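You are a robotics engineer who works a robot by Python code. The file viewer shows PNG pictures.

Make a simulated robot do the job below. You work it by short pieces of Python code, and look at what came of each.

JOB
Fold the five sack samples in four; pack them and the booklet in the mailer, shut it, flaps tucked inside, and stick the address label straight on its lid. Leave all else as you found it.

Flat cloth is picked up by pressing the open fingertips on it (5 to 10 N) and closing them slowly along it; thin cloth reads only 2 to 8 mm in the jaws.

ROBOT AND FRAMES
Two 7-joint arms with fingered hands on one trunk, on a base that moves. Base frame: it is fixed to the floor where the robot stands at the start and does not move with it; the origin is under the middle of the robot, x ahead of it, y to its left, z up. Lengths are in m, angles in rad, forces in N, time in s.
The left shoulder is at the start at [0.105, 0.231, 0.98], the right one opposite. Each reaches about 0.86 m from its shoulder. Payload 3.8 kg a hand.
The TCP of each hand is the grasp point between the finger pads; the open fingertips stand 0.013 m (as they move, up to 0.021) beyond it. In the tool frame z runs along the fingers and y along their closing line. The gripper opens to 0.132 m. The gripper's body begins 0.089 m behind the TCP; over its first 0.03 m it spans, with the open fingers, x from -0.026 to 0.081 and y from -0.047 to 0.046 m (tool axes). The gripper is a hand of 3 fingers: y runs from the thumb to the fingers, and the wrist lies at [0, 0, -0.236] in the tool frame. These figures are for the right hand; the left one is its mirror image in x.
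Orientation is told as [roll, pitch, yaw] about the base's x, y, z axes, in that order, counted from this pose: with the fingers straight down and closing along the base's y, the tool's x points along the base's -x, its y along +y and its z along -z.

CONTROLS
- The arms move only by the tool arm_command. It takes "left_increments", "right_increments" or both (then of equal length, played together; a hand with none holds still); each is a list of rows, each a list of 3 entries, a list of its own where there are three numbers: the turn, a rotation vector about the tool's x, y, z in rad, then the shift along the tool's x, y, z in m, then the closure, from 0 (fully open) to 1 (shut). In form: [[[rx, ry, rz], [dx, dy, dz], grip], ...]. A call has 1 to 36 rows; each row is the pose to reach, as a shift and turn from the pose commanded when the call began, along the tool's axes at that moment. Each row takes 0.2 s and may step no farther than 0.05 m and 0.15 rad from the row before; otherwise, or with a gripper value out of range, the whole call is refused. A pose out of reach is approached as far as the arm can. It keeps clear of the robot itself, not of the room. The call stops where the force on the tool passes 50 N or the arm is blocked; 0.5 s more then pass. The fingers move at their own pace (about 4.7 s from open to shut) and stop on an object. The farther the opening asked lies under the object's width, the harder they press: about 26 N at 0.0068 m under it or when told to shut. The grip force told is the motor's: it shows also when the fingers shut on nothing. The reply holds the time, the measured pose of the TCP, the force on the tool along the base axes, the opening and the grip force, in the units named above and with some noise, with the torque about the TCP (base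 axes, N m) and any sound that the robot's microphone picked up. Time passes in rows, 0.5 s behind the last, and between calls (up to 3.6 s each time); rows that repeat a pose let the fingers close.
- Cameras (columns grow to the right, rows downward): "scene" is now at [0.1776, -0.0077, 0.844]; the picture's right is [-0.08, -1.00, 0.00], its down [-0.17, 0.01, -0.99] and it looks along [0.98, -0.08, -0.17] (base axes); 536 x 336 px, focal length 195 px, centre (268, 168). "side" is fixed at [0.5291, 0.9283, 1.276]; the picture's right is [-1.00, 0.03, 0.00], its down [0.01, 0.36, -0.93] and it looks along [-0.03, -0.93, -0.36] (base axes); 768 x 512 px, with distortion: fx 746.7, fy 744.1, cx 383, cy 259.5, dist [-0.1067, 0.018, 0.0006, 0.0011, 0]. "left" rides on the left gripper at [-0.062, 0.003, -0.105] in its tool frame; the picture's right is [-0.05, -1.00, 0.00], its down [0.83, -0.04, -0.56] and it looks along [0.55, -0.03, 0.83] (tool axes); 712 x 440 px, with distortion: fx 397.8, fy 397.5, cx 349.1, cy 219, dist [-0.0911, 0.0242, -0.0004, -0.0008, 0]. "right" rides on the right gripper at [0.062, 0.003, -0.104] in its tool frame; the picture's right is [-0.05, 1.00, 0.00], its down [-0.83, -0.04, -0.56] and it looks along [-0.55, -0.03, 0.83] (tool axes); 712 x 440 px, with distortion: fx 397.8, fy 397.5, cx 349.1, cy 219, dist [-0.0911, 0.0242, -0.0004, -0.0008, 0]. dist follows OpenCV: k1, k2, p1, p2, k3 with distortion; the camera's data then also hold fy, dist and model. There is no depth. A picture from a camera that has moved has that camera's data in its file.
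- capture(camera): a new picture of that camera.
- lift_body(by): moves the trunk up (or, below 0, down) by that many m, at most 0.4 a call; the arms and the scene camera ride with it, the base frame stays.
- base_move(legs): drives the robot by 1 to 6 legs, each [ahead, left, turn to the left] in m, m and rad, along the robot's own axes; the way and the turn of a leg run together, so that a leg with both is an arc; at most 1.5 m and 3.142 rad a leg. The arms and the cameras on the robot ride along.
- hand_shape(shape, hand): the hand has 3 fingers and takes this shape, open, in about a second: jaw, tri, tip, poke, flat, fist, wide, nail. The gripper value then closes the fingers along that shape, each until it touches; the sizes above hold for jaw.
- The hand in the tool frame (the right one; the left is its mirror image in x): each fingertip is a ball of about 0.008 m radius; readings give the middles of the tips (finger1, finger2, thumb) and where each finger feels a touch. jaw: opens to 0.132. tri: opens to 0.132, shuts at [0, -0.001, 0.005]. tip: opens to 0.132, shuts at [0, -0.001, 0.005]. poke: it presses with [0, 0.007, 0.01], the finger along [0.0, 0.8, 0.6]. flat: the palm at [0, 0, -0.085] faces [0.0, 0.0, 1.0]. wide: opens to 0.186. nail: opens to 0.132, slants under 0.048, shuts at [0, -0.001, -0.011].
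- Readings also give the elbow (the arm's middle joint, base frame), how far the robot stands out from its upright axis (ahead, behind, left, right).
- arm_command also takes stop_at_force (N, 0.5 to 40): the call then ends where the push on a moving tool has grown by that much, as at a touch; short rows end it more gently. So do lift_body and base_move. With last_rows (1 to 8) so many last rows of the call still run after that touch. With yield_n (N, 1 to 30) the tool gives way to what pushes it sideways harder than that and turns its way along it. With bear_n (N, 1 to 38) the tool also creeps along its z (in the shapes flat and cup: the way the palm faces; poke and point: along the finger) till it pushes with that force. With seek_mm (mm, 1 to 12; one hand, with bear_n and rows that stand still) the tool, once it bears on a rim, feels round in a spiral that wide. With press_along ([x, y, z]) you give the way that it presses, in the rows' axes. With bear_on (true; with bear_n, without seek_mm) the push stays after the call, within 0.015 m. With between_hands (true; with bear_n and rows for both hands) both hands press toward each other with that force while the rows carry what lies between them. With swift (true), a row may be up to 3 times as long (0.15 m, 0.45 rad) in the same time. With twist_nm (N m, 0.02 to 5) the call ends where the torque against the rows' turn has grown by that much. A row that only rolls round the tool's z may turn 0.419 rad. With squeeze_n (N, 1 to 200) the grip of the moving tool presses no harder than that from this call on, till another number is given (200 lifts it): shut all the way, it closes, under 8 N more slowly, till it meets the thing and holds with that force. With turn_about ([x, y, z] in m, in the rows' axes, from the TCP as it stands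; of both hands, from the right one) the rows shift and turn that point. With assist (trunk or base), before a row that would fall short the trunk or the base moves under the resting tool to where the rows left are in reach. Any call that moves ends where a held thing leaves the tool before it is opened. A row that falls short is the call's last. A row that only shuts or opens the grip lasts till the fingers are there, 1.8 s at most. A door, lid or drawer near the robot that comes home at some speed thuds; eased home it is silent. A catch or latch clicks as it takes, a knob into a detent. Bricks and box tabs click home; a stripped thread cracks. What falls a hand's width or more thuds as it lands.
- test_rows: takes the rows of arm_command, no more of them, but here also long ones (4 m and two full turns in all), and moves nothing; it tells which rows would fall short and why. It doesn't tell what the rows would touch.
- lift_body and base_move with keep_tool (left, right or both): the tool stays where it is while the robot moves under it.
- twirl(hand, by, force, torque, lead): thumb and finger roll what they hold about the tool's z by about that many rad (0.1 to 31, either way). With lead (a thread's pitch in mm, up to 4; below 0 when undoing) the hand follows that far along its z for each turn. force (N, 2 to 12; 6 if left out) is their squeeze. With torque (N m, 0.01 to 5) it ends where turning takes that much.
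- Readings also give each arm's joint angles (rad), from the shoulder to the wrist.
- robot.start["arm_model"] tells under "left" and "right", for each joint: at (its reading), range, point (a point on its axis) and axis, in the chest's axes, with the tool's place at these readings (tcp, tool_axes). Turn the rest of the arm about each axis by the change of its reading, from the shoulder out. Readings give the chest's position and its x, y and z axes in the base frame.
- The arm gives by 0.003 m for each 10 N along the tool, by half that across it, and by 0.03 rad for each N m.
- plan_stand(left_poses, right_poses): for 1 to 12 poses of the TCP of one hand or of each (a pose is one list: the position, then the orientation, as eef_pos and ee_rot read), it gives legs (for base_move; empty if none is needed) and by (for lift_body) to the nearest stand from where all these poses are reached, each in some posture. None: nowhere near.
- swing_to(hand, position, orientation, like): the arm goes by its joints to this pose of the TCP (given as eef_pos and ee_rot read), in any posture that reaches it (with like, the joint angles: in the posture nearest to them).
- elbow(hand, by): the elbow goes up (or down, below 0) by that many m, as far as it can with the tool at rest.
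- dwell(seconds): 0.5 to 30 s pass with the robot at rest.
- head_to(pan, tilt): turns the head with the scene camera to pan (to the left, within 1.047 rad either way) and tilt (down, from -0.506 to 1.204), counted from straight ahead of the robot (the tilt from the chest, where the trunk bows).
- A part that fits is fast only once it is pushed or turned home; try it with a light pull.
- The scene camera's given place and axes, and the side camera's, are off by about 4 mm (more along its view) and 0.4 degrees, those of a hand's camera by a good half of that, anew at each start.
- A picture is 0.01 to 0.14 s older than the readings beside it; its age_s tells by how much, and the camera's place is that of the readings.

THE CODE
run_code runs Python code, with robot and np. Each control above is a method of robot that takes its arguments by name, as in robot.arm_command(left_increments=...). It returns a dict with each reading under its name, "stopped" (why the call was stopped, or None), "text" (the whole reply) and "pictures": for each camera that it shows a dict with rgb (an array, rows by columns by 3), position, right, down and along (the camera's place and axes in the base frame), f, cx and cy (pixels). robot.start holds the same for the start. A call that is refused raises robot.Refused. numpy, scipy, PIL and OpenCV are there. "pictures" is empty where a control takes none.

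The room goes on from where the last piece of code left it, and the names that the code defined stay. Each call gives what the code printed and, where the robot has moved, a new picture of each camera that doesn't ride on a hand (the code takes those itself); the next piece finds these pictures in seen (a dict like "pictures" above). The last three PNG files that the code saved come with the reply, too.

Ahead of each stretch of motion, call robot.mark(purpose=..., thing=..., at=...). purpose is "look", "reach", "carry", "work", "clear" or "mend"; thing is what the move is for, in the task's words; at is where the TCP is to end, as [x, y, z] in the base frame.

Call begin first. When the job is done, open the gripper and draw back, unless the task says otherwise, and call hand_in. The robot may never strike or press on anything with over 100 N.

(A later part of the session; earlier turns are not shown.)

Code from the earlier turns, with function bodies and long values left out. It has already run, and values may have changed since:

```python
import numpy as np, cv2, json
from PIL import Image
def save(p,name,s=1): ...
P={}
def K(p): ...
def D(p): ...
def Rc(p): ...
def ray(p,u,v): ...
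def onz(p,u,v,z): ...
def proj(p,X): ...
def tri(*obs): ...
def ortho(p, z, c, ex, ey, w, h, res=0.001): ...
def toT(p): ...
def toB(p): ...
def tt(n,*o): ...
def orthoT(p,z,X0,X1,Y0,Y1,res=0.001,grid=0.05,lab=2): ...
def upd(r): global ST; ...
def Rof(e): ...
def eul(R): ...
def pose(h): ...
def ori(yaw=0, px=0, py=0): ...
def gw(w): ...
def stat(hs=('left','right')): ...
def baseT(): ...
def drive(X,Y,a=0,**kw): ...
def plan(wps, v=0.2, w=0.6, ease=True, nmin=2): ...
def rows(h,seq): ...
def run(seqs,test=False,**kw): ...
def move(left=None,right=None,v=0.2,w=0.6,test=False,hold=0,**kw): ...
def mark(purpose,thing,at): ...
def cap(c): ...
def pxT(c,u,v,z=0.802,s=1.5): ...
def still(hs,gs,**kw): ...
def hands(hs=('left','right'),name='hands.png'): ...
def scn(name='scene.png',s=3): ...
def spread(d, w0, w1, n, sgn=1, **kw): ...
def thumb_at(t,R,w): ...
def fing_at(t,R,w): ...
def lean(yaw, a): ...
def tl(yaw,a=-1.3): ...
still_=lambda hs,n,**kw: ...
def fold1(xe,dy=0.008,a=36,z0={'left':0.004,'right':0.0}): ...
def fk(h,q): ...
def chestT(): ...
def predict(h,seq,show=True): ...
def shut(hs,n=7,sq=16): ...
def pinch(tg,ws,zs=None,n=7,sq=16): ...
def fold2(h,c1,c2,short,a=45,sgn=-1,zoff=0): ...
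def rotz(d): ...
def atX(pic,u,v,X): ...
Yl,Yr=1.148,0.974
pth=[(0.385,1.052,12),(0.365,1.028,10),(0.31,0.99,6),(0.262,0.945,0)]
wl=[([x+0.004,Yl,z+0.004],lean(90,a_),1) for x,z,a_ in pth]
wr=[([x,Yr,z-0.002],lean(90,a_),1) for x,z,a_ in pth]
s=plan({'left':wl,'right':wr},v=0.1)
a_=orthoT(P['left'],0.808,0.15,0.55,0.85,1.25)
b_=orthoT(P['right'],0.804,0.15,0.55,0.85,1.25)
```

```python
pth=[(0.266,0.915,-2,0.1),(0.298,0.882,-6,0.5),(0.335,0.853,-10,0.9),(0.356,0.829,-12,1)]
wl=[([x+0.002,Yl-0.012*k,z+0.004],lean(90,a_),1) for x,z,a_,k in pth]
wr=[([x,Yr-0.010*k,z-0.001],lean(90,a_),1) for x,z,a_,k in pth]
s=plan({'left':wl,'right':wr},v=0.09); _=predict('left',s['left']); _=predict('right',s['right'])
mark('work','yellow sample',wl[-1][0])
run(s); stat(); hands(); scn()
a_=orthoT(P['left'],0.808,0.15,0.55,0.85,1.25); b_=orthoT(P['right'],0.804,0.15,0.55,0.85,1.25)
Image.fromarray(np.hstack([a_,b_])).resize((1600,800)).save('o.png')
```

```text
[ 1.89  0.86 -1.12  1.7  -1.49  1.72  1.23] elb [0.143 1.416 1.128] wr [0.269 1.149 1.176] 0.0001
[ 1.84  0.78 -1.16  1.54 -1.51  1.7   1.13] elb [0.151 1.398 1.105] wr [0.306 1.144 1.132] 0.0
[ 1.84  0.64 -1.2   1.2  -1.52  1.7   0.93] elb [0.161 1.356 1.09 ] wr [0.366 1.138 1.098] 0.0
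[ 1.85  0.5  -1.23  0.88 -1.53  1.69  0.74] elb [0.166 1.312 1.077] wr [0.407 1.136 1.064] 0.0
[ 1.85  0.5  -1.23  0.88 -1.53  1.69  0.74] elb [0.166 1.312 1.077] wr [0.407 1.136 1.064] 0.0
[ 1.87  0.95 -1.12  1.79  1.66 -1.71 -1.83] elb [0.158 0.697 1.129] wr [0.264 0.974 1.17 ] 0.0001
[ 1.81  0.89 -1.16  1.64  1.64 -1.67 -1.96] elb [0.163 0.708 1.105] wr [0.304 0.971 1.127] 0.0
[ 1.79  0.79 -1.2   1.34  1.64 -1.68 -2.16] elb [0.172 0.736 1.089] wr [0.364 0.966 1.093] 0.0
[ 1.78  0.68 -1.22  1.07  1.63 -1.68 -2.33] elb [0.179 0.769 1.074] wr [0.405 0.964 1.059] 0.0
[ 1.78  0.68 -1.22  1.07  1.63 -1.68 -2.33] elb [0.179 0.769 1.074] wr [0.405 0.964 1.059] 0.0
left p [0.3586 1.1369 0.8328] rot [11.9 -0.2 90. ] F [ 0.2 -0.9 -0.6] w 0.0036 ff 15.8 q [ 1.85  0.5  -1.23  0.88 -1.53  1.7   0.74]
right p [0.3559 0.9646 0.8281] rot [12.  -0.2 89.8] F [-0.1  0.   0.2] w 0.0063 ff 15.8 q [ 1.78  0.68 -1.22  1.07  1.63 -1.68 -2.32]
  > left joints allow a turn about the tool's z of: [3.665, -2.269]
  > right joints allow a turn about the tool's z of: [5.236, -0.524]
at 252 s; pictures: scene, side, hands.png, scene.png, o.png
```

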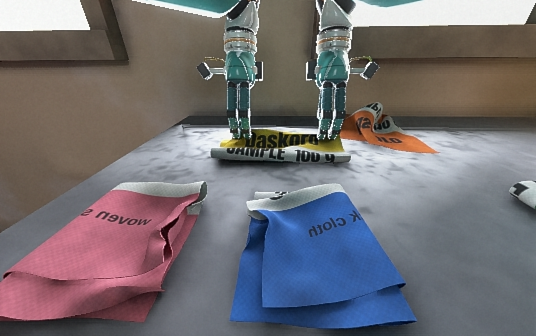

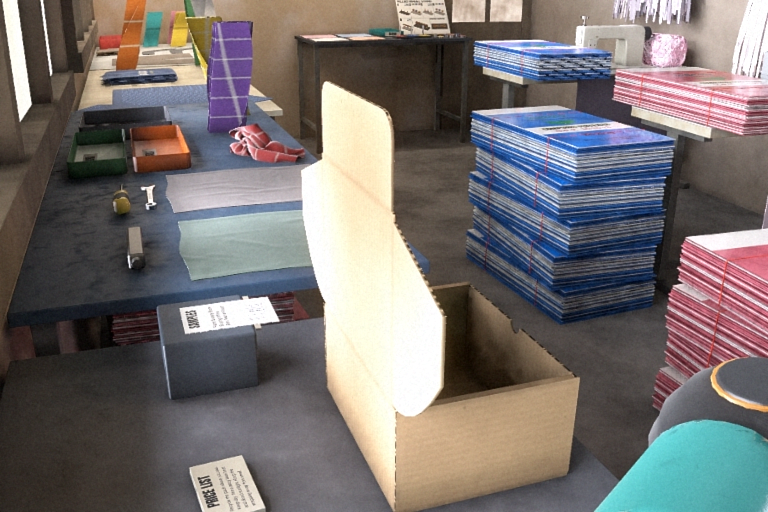

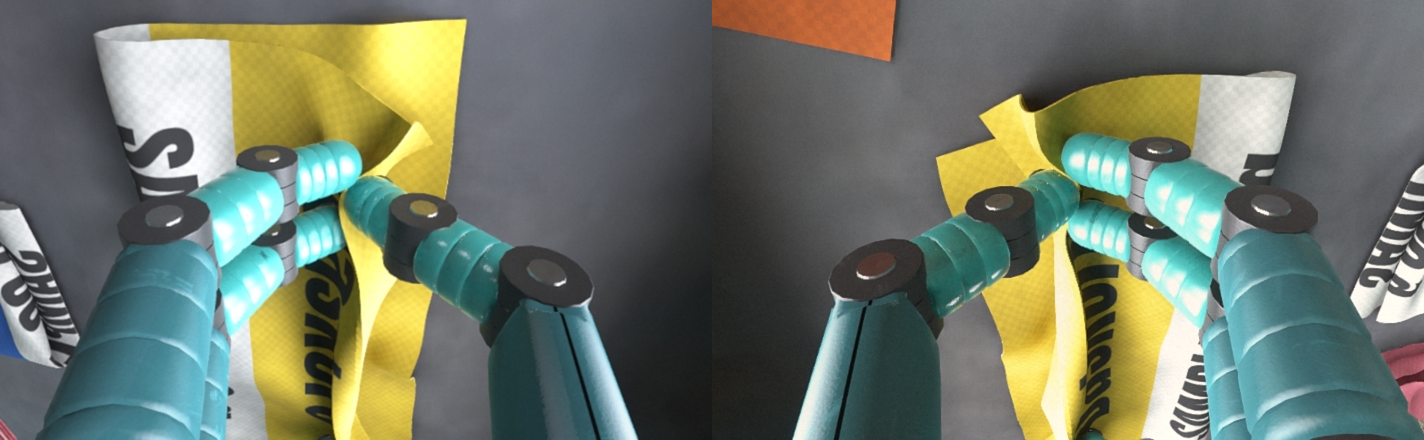

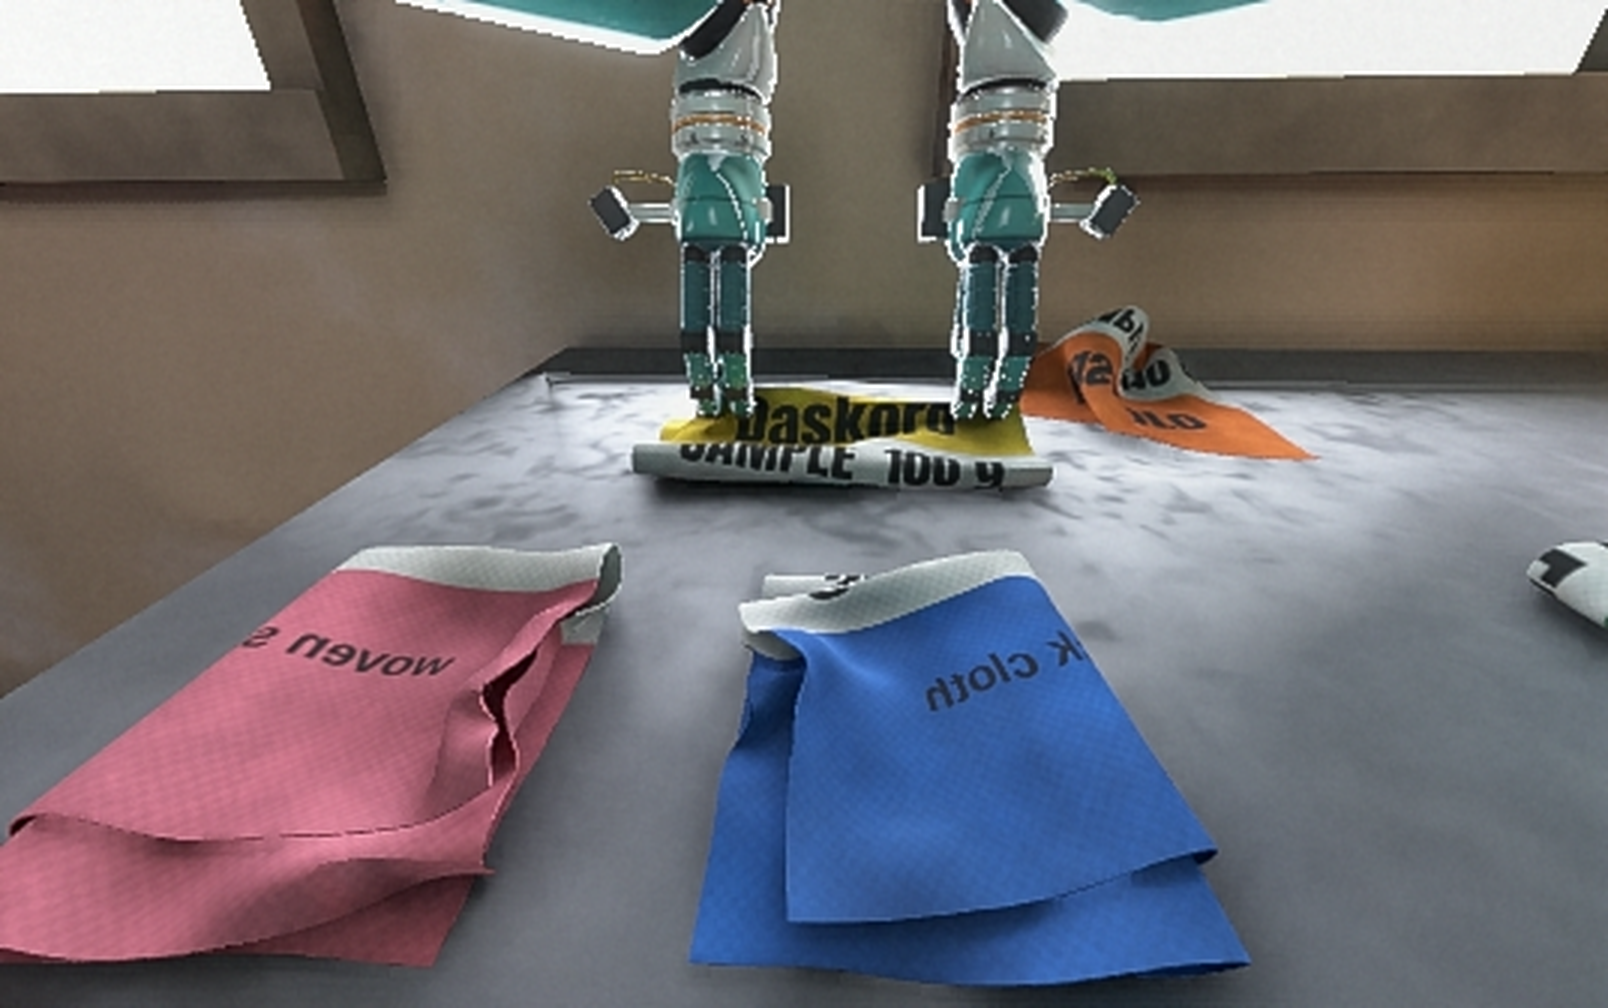

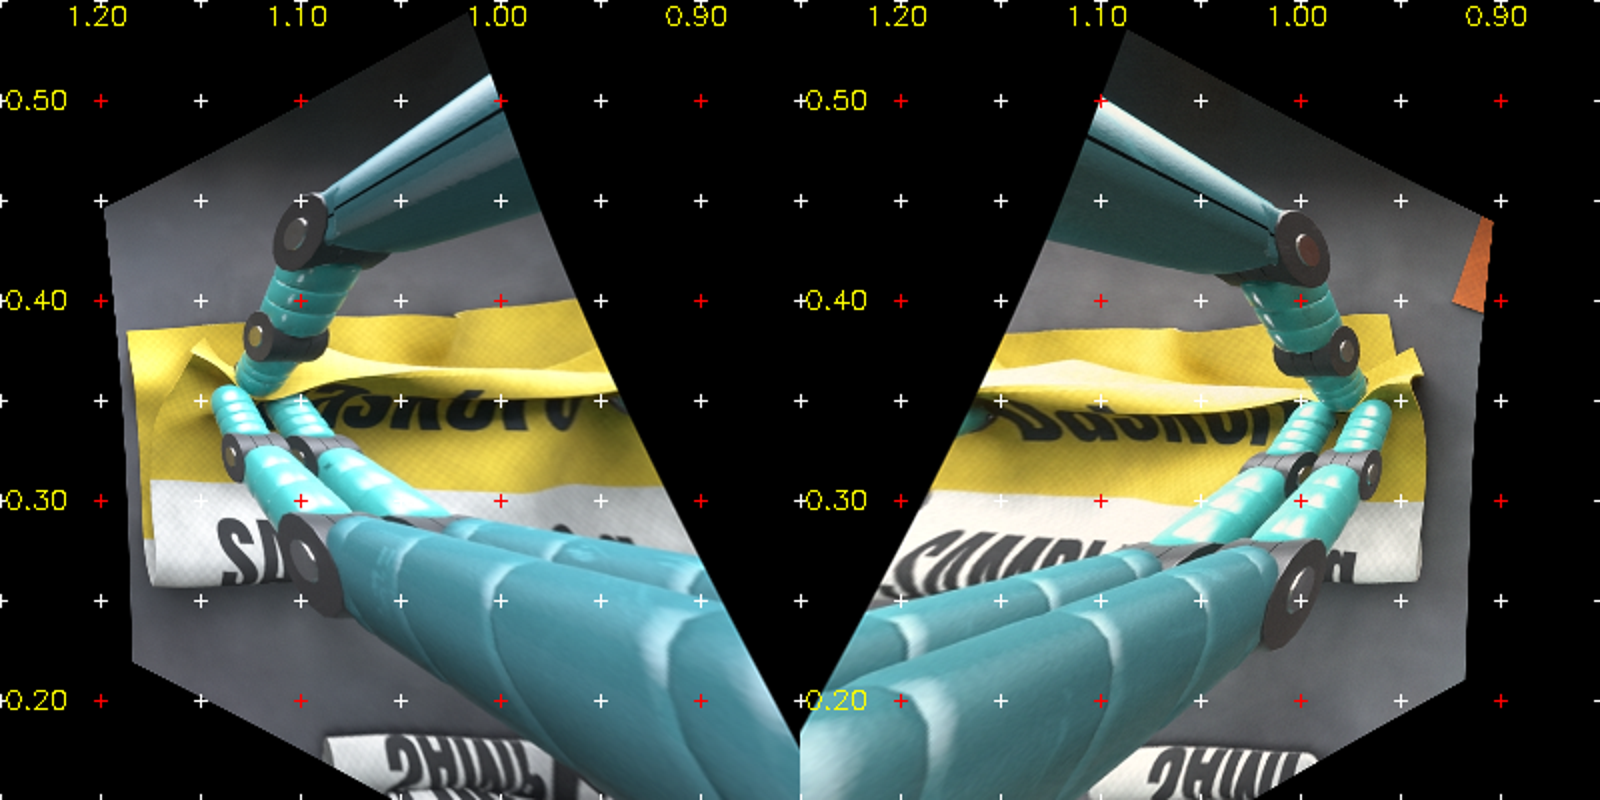

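```python
pl,Rl=pose('left'); pr,Rr=pose('right')
mark('clear','yellow sample',[0.27,1.30,0.91])
g=gw(0.036)
run({'left':[(pl+[-0.004,0,-0.001],Rl,1),(pl+[-0.009,0,-0.002],Rl,1),(pl+[-0.009,0,-0.002],Rl,g),(pl+[-0.009,0,0.006],Rl,g)],
     'right':[(pr+[-0.001,0,-0.001],Rr,1),(pr+[-0.003,0,-0.002],Rr,1),(pr+[-0.003,0,-0.002],Rr,g),(pr+[-0.003,0,0.006],Rr,g)]})
stat()
pl,Rl=pose('left'); pr,Rr=pose('right')
wl=[(pl+[0.004,0,0.04],lean(90,-8),g),([0.31,1.24,0.905],lean(90,0),g),([0.27,1.31,0.91],lean(90,0),g)]
wr=[(pr+[0.004,0,0.04],lean(88,-8),g),([0.335,1.04,0.895],lean(45,-3),gw(0.04)),([0.318,1.14,0.875],tl(2,-0.4),gw(0.04))]
s=plan({'left':wl,'right':wr},v=0.2,w=0.7); _=predict('right',s['right'])
mark('reach','yellow sample',wr[-1][0])
run(s); stat(); hands(); scn()
a_=orthoT(P['left'],0.808,0.15,0.50,0.90,1.25); b_=orthoT(P['right'],0.804,0.15,0.50,0.90,1.25)
Image.fromarray(np.hstack([a_,b_])).resize((1750,875)).save('o.png')
```

```text
left p [0.3493 1.1363 0.839 ] rot [11.8 -0.2 90. ] F [ 0.  -0.5 -0.6] w 0.0363 ff 0.2 q [ 1.84  0.53 -1.22  0.96 -1.53  1.7   0.79]
right p [0.3532 0.9647 0.8339] rot [11.8 -0.2 89.8] F [ 0.1 -0.  -0.3] w 0.0369 ff 0.1 q [ 1.78  0.69 -1.21  1.1   1.63 -1.68 -2.31]
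  > left joints allow a turn about the tool's z of: [3.665, -2.094]
  > right joints allow a turn about the tool's z of: [5.236, -0.698]
[ 1.81  0.72 -1.2   1.15  1.63 -1.7  -2.26] elb [0.178 0.759 1.088] wr [0.397 0.964 1.091] 0.0
[ 1.86  0.75 -1.18  1.27  1.63 -1.67 -1.8 ] elb [0.178 0.754 1.104] wr [0.373 0.98  1.124] 0.0
[ 1.89  0.67 -1.19  1.33  1.6  -1.64 -1.26] elb [0.183 0.78  1.108] wr [0.344 1.031 1.131] 0.0
[ 1.93  0.55 -1.22  1.27  1.57 -1.62 -0.78] elb [0.186 0.823 1.107] wr [0.328 1.085 1.125] 0.0
[ 1.96  0.4  -1.24  1.14  1.53 -1.6  -0.41] elb [0.182 0.872 1.102] wr [0.318 1.138 1.111] 0.0
[ 1.96  0.4  -1.24  1.14  1.53 -1.6  -0.41] elb [0.182 0.872 1.102] wr [0.318 1.138 1.111] 0.0
left p [0.2704 1.3096 0.9102] rot [ 0.1 -0.1 90.1] F [ 0.3 -0.2 -0.5] w 0.0363 ff 0.0 q [ 1.7   1.25 -1.09  1.81 -1.5   1.64  0.92]
right p [0.3177 1.1402 0.8747] rot [0.3 0.3 2. ] F [ 0.2 -0.1  0. ] w 0.0399 ff 0.0 q [ 1.95  0.39 -1.24  1.13  1.53 -1.6  -0.41]
  > left joints allow a turn about the tool's z of: [3.84, -2.094]
  > right joints allow a turn about the tool's z of: [3.316, -2.443]
at 257 s; pictures: scene, side, hands.png, scene.png, o.png
```

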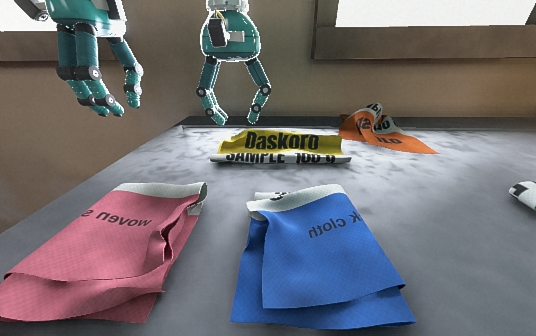

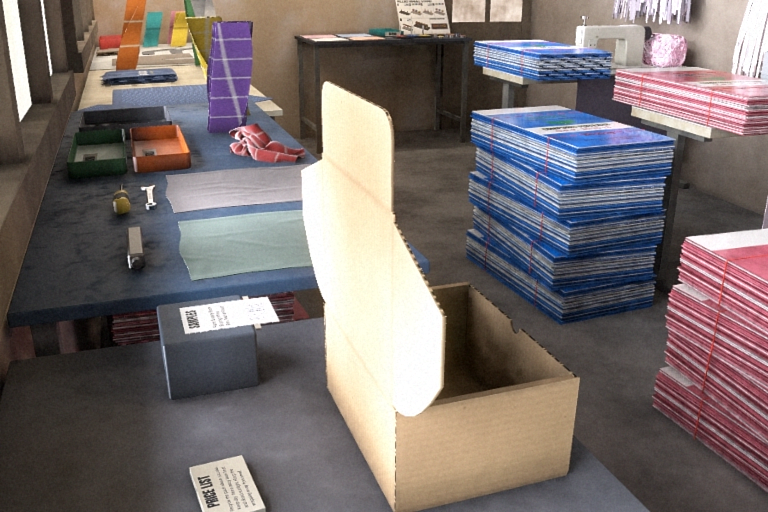

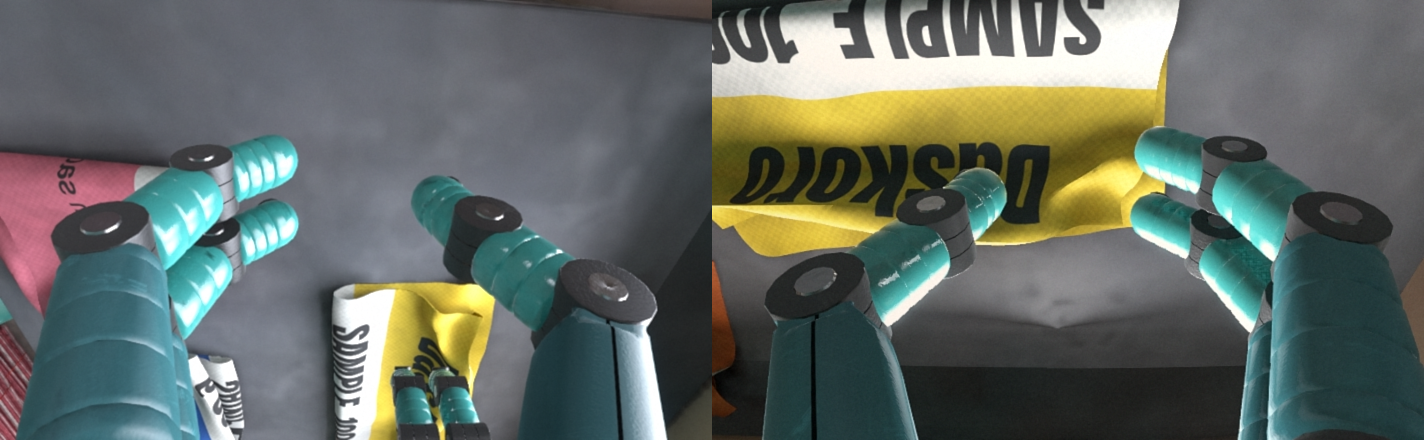

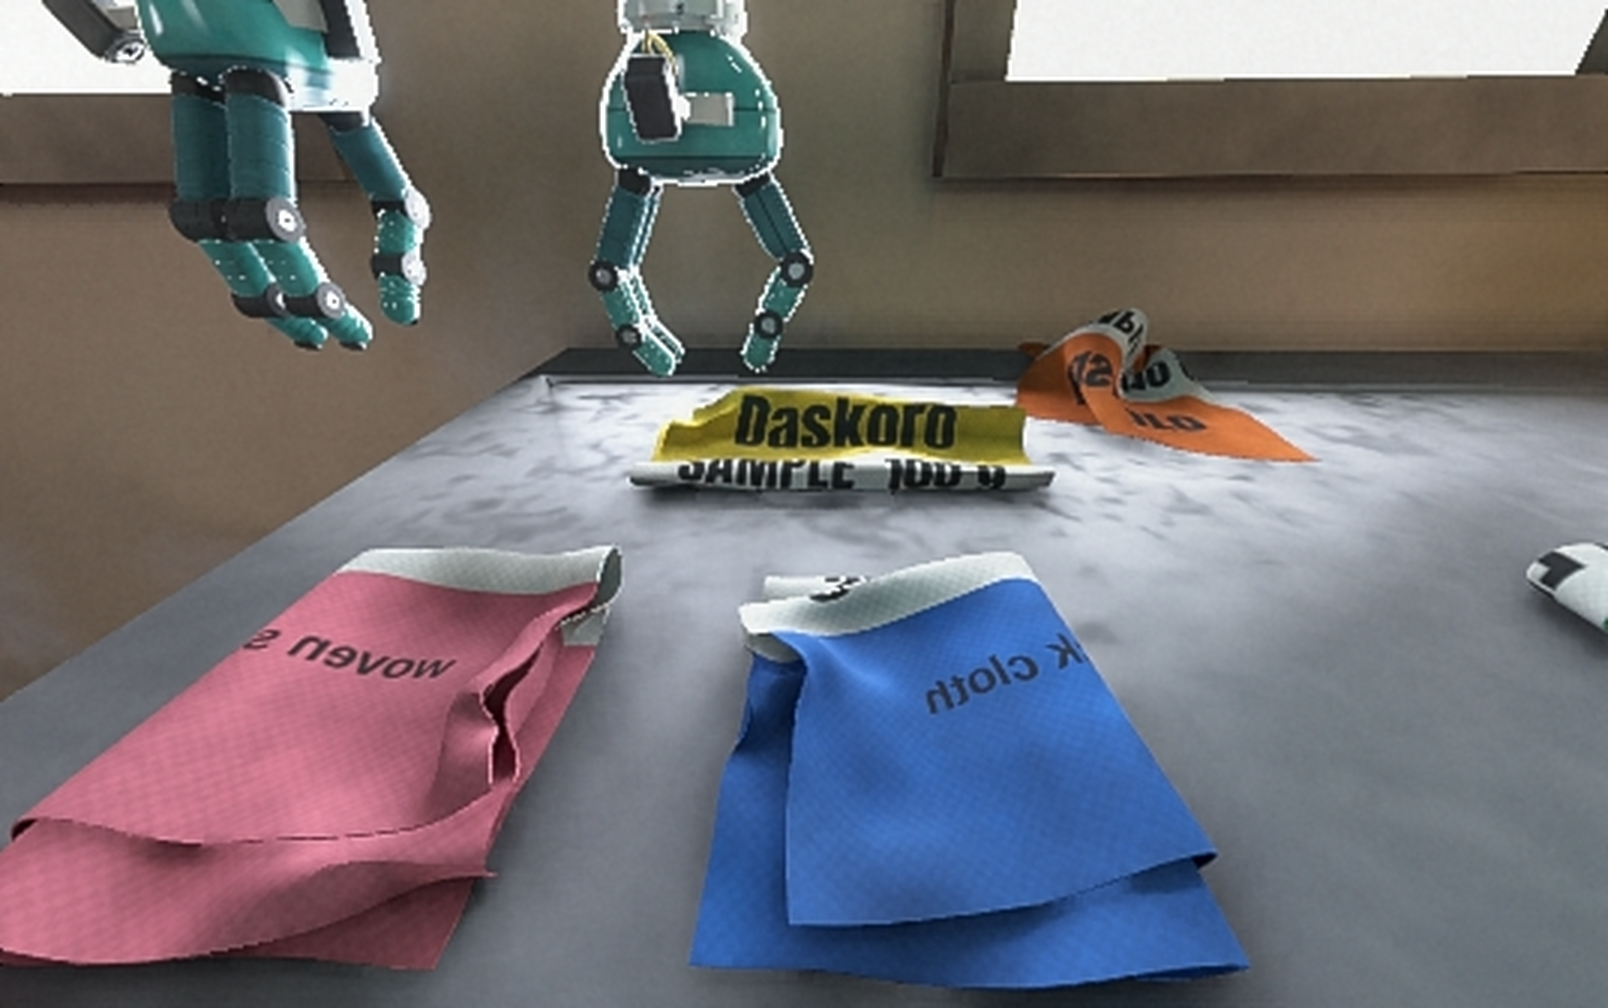

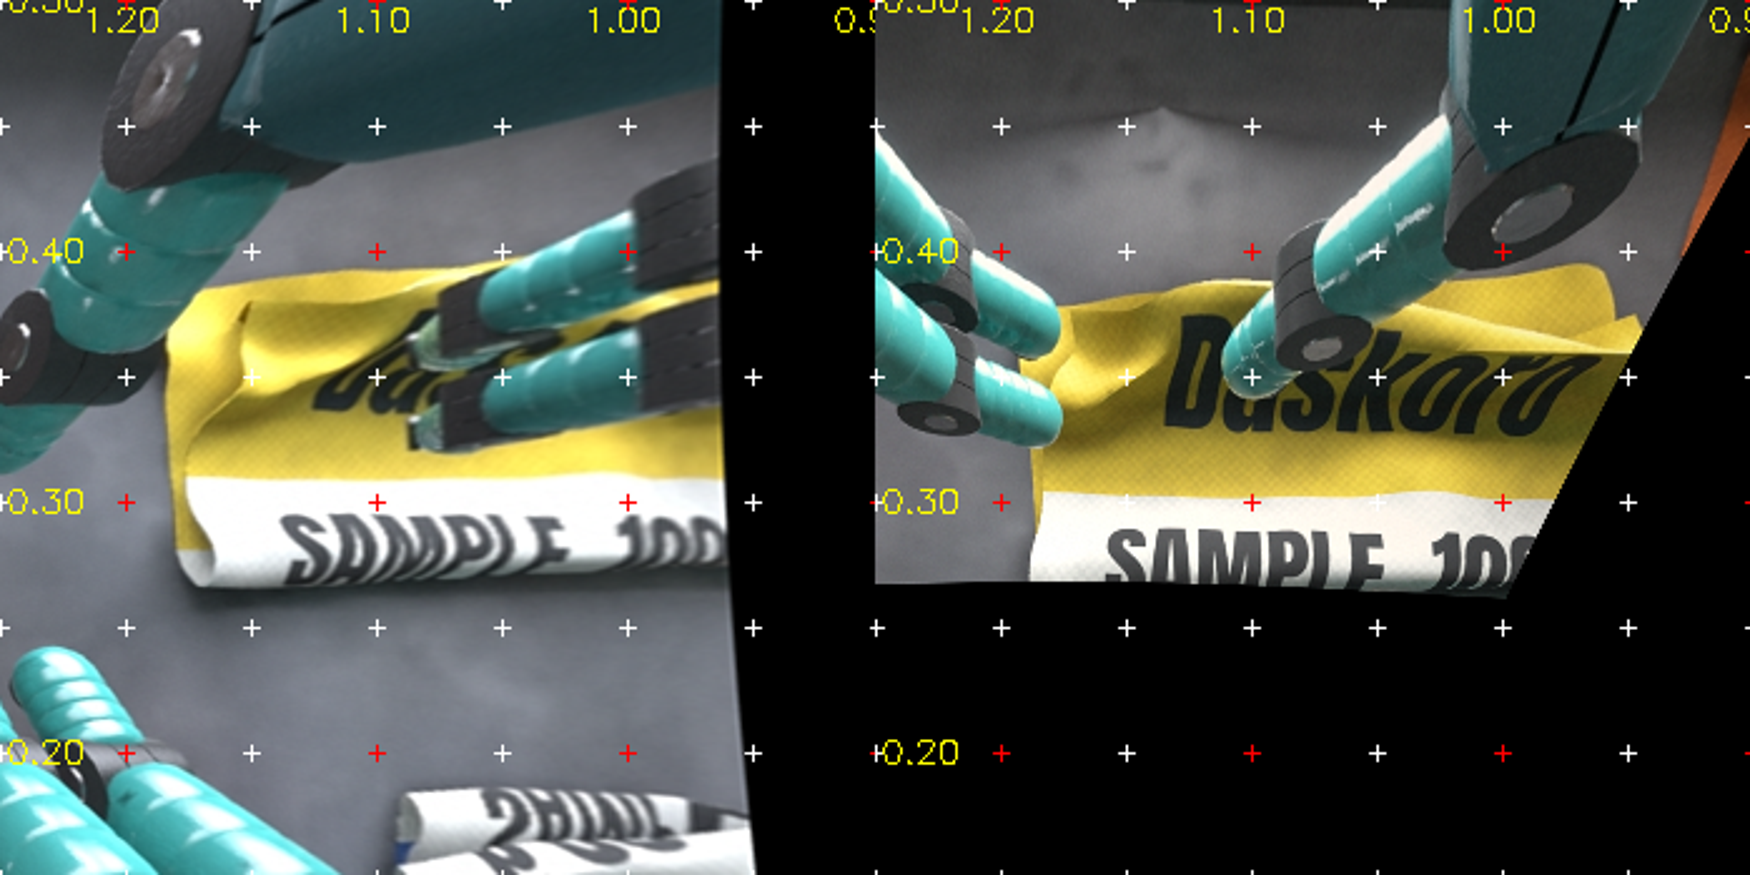

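```python
Rr=tl(0,-0.4); g=gw(0.105)
mark('work','yellow sample',[0.37,1.045,0.817])
move(right=[([0.322,1.075,0.862],Rr,gw(0.08)),([0.328,1.048,0.84],Rr,g),([0.35,1.045,0.83],Rr,g),([0.366,1.043,0.821],Rr,g)],v=[0.08,0.06,0.05,0.04])
still_(['right'],4,bear_n=6); stat(['right']); hands(name='h1.png')
mark('reach','yellow sample',[0.335,1.15,0.86])
move(right=[([0.366,1.045,0.845],Rr,g),([0.345,1.10,0.868],Rr,gw(0.06)),([0.325,1.145,0.868],Rr,gw(0.04))],v=0.09); stat(['right'])
hands(); scn()
a_=orthoT(P['left'],0.808,0.15,0.50,0.90,1.25); b_=orthoT(P['right'],0.804,0.15,0.50,0.90,1.25)
Image.fromarray(np.hstack([a_,b_])).resize((1750,875)).save('o.png')
```

```text
right p [0.3663 1.0432 0.8171] rot [ 0.4 -0.2  0. ] F [-0.9 -0.1  6. ] w 0.1053 ff 0.1 q [ 1.81  0.56 -1.27  1.15  1.48 -1.51 -0.56]
  > right joints allow a turn about the tool's z of: [3.491, -2.443]
right p [0.3242 1.1446 0.8649] rot [0.3 0.4 0.1] F [ 0.4 -0.2  0. ] w 0.0432 ff 0.0 q [ 1.95  0.36 -1.25  1.07  1.52 -1.59 -0.41]
  > right joints allow a turn about the tool's z of: [3.316, -2.443]
at 263 s; pictures: scene, side, hands.png, scene.png, o.png
```

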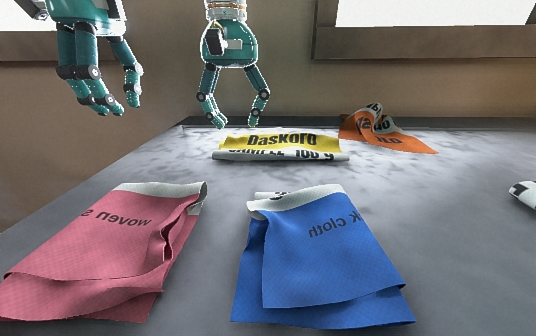

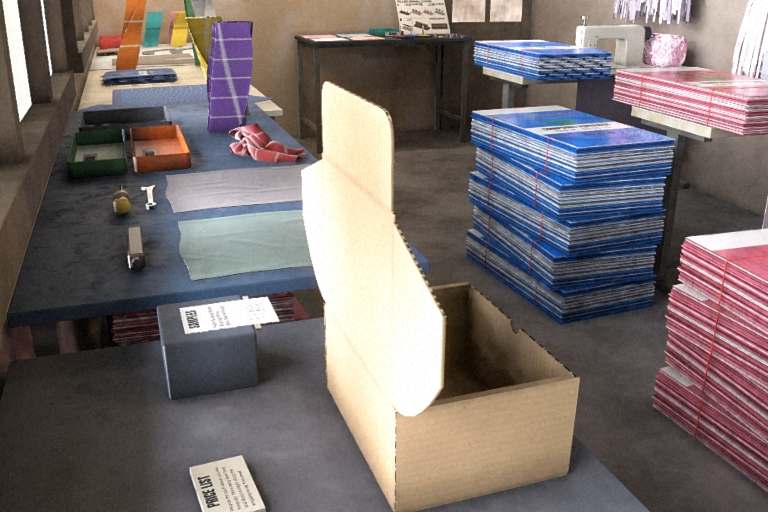

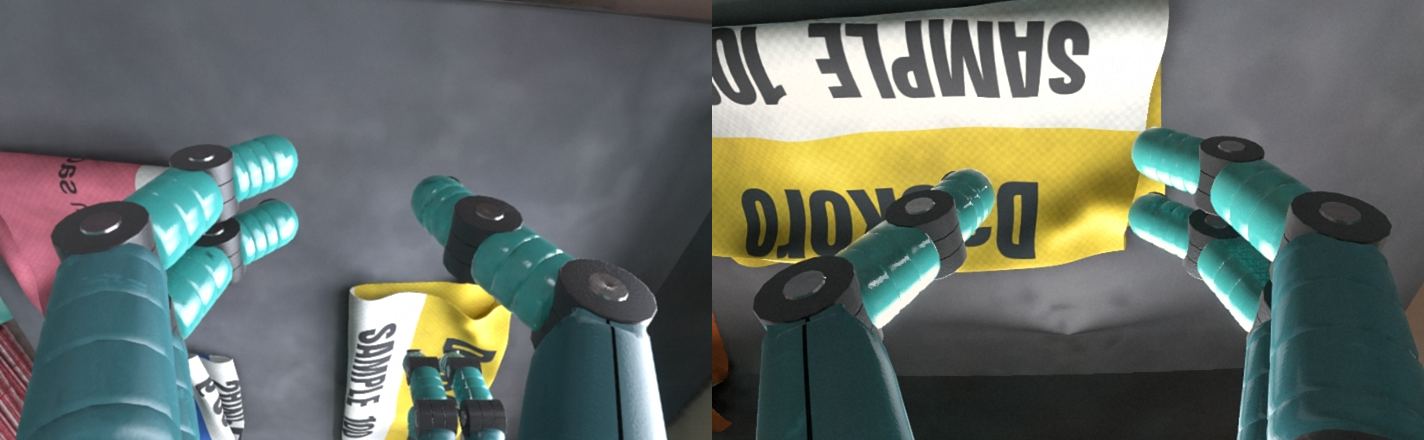

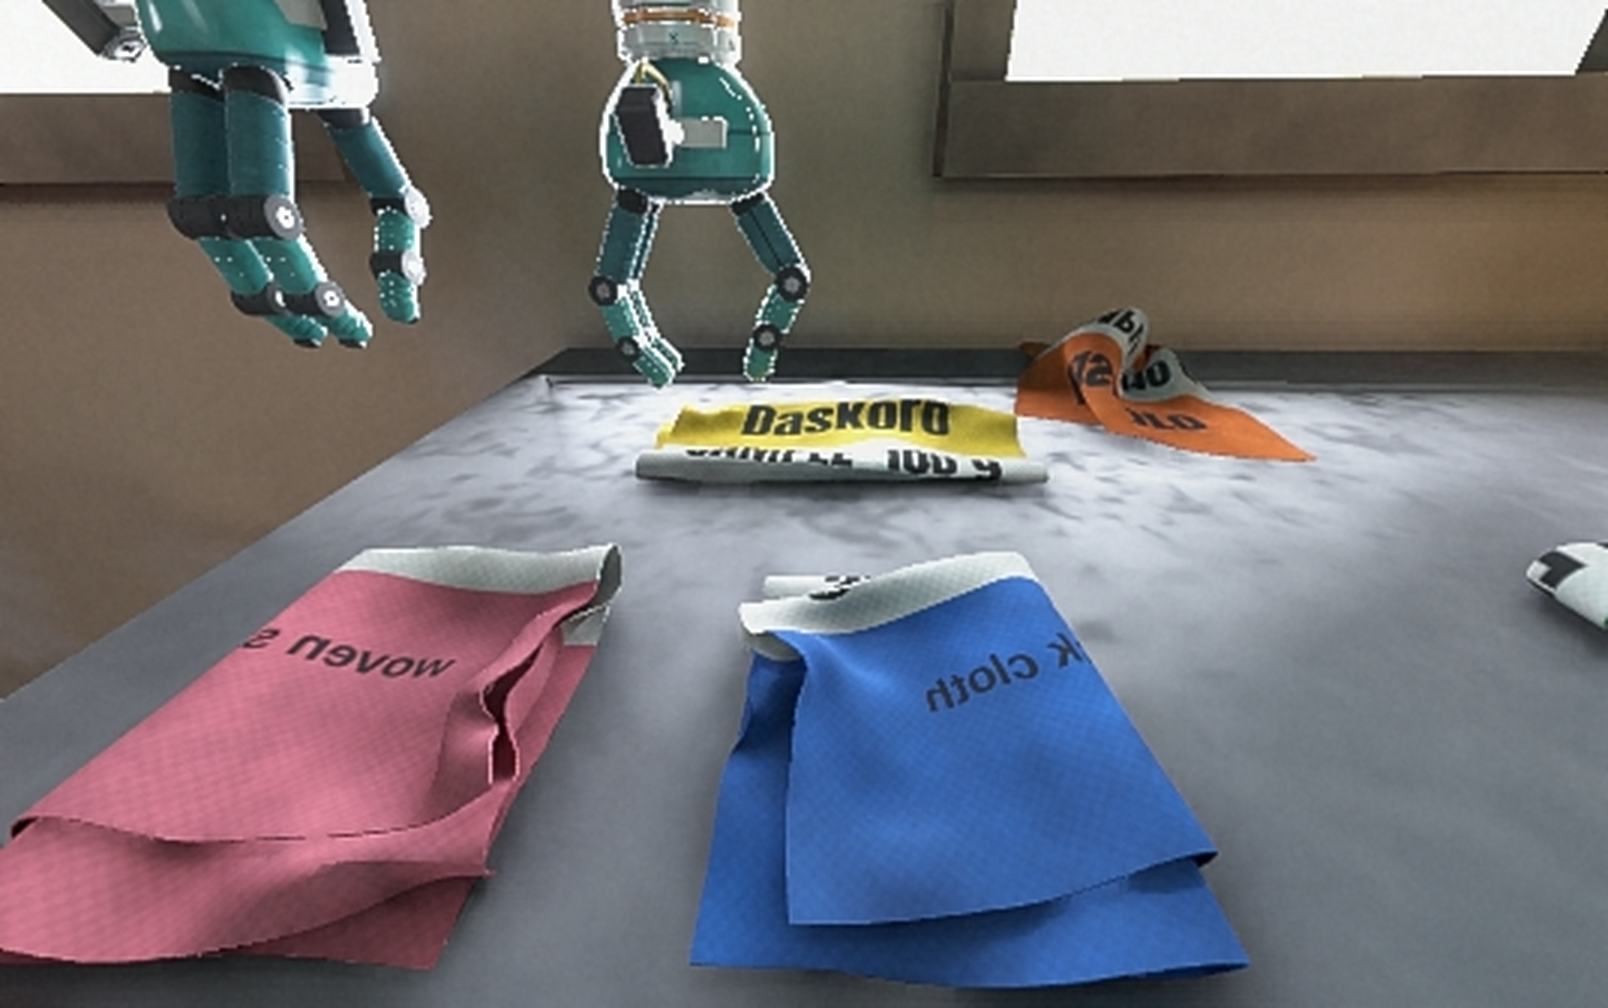

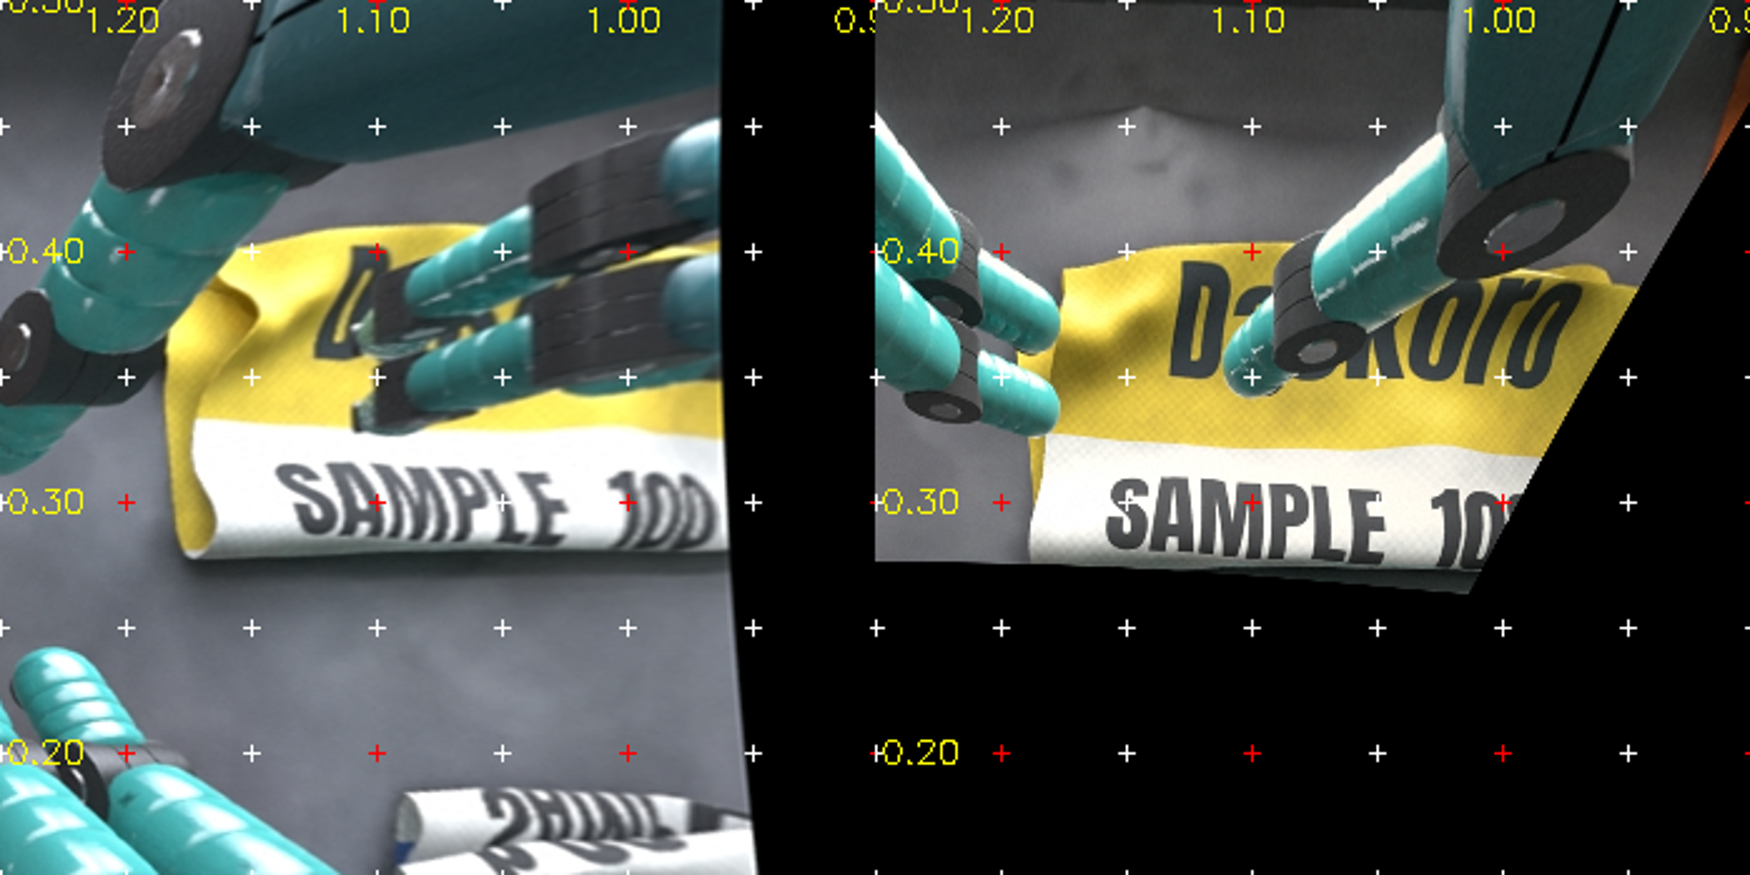

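```python
tt('top corner',(P['right'],1124-712,250),(P['scene'],680/3,408/3))
tt('white top',(P['right'],1143-712,131),(P['left'],427,294))
for uv in [(1161,62),(1162,100),(1162,125),(1165,190),(1130,238)]: print(pxT('right',uv[0]-712,uv[1],0.805,1))
for uv in [(1140,165),(1136,185),(1128,225)]: print('top edge',pxT('right',uv[0]-712,uv[1],0.818,1))
Image.fromarray(np.hstack([P['left']['rgb'][240:440,320:560],P['right']['rgb'][100:300,300:540]])).resize((1680,700),Image.LANCZOS).save('o.png')
Image.fromarray(P['scene']['rgb'][115:175,195:365]).resize((1700,600),Image.LANCZOS).save('s.png')
```

```text
top corner [0.3903 1.1752 0.808 ] [0.0005, 0.0005]
white top [0.3279 1.1795 0.8141] [0.0038, 0.0038]
[0.2983 1.1871 0.805 ]
[0.3139 1.1886 0.805 ]
[0.325  1.1895 0.805 ]
[0.3576 1.1937 0.805 ]
[0.3851 1.1781 0.805 ]
top edge [0.3374 1.1782 0.818 ]
top edge [0.347 1.177 0.818]
top edge [0.368  1.1744 0.818 ]
at 263 s; pictures: o.png, s.png
```

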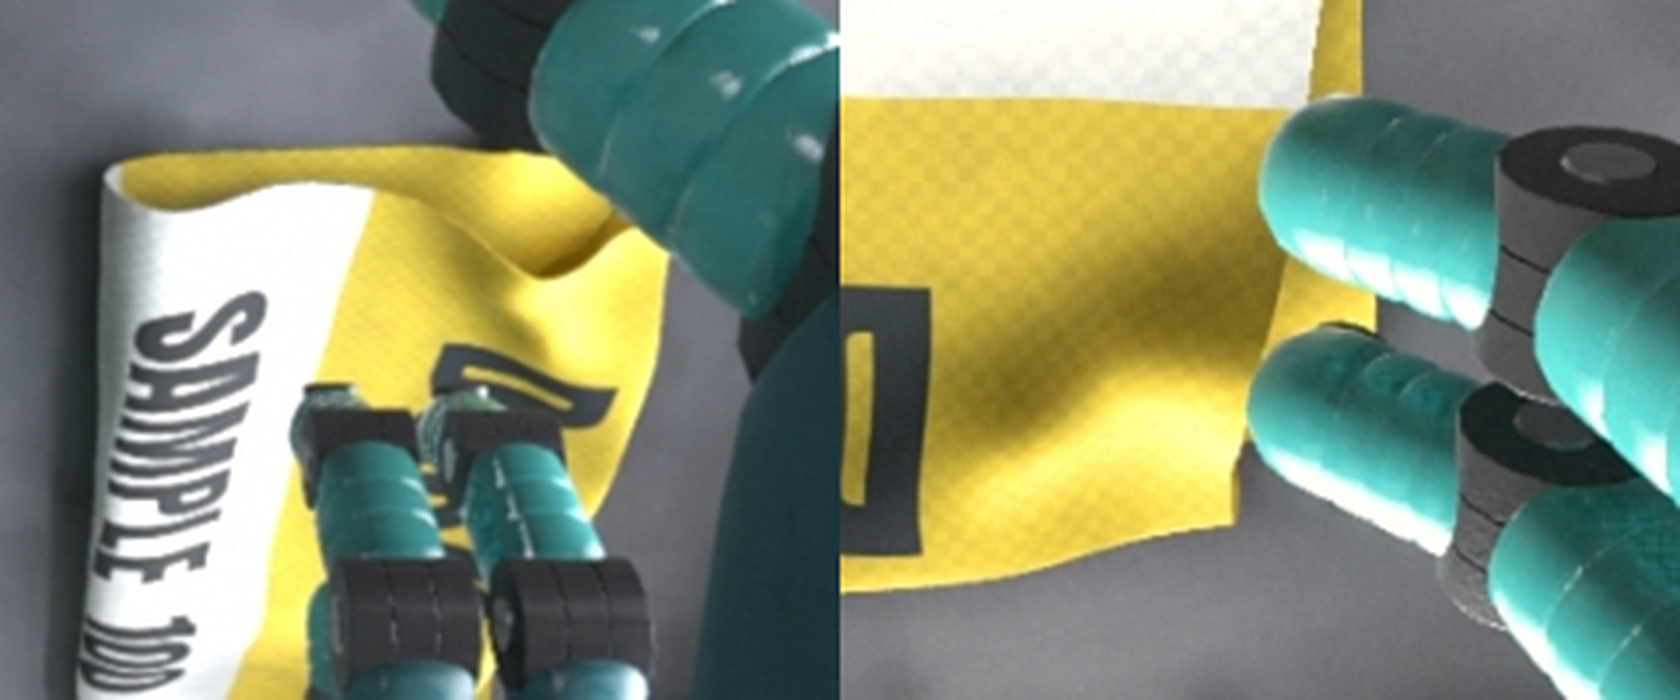

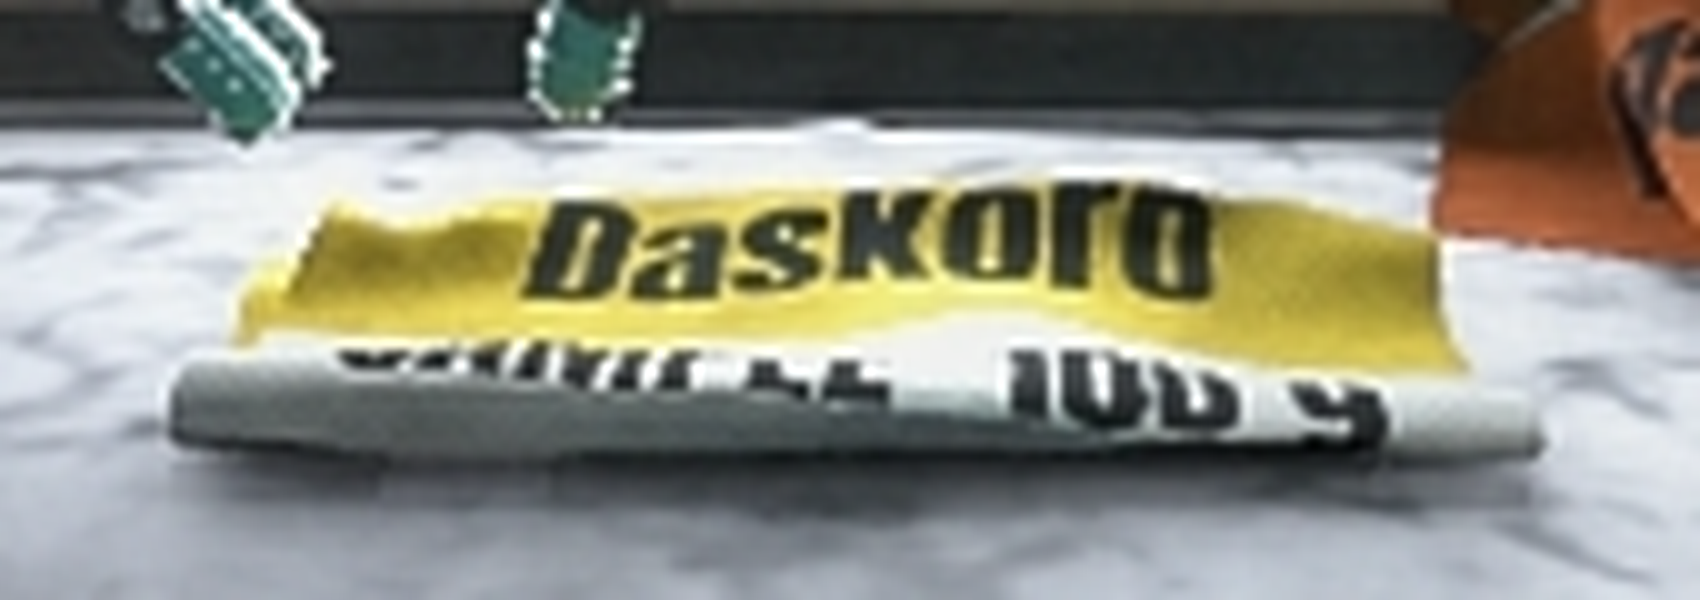

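```python
Rr=tl(-4,-0.4); pr=fing_at([0.338,1.185,0.812],Rr,0.04); print(pr)
mark('reach','yellow sample',pr)
move(right=[([pr[0],pr[1]+0.004,0.835],Rr,gw(0.04))],v=0.08)
r=pinch({'right':(pr[:2],Rr)},{'right':0.04},n=9); hands(); scn()
```

```text
[0.336  1.157  0.8168]
right p [0.3358 1.1568 0.8163] rot [ 0.2 -0.1 -4. ] F [ 0.1 -1.2  9.9] w 0.0405 ff 0.1 q [ 1.89  0.26 -1.27  0.92  1.46 -1.52 -0.41]
  > right joints allow a turn about the tool's z of: [3.491, -2.443]
right p [0.3365 1.1578 0.8139] rot [ 0.8 -0.4 -3.9] F [0.2 0.6 7.8] w 0.0084 ff 16.1 q [ 1.89  0.27 -1.27  0.93  1.45 -1.51 -0.41]
  > right joints allow a turn about the tool's z of: [3.491, -2.443]
[[0.0126, 0.0079, 0.0039], [-0.0118, 0.0085, 0.0049], [0.0002, -0.0061, 0.001]]
at 272 s; pictures: scene, side, hands.png, scene.png
```

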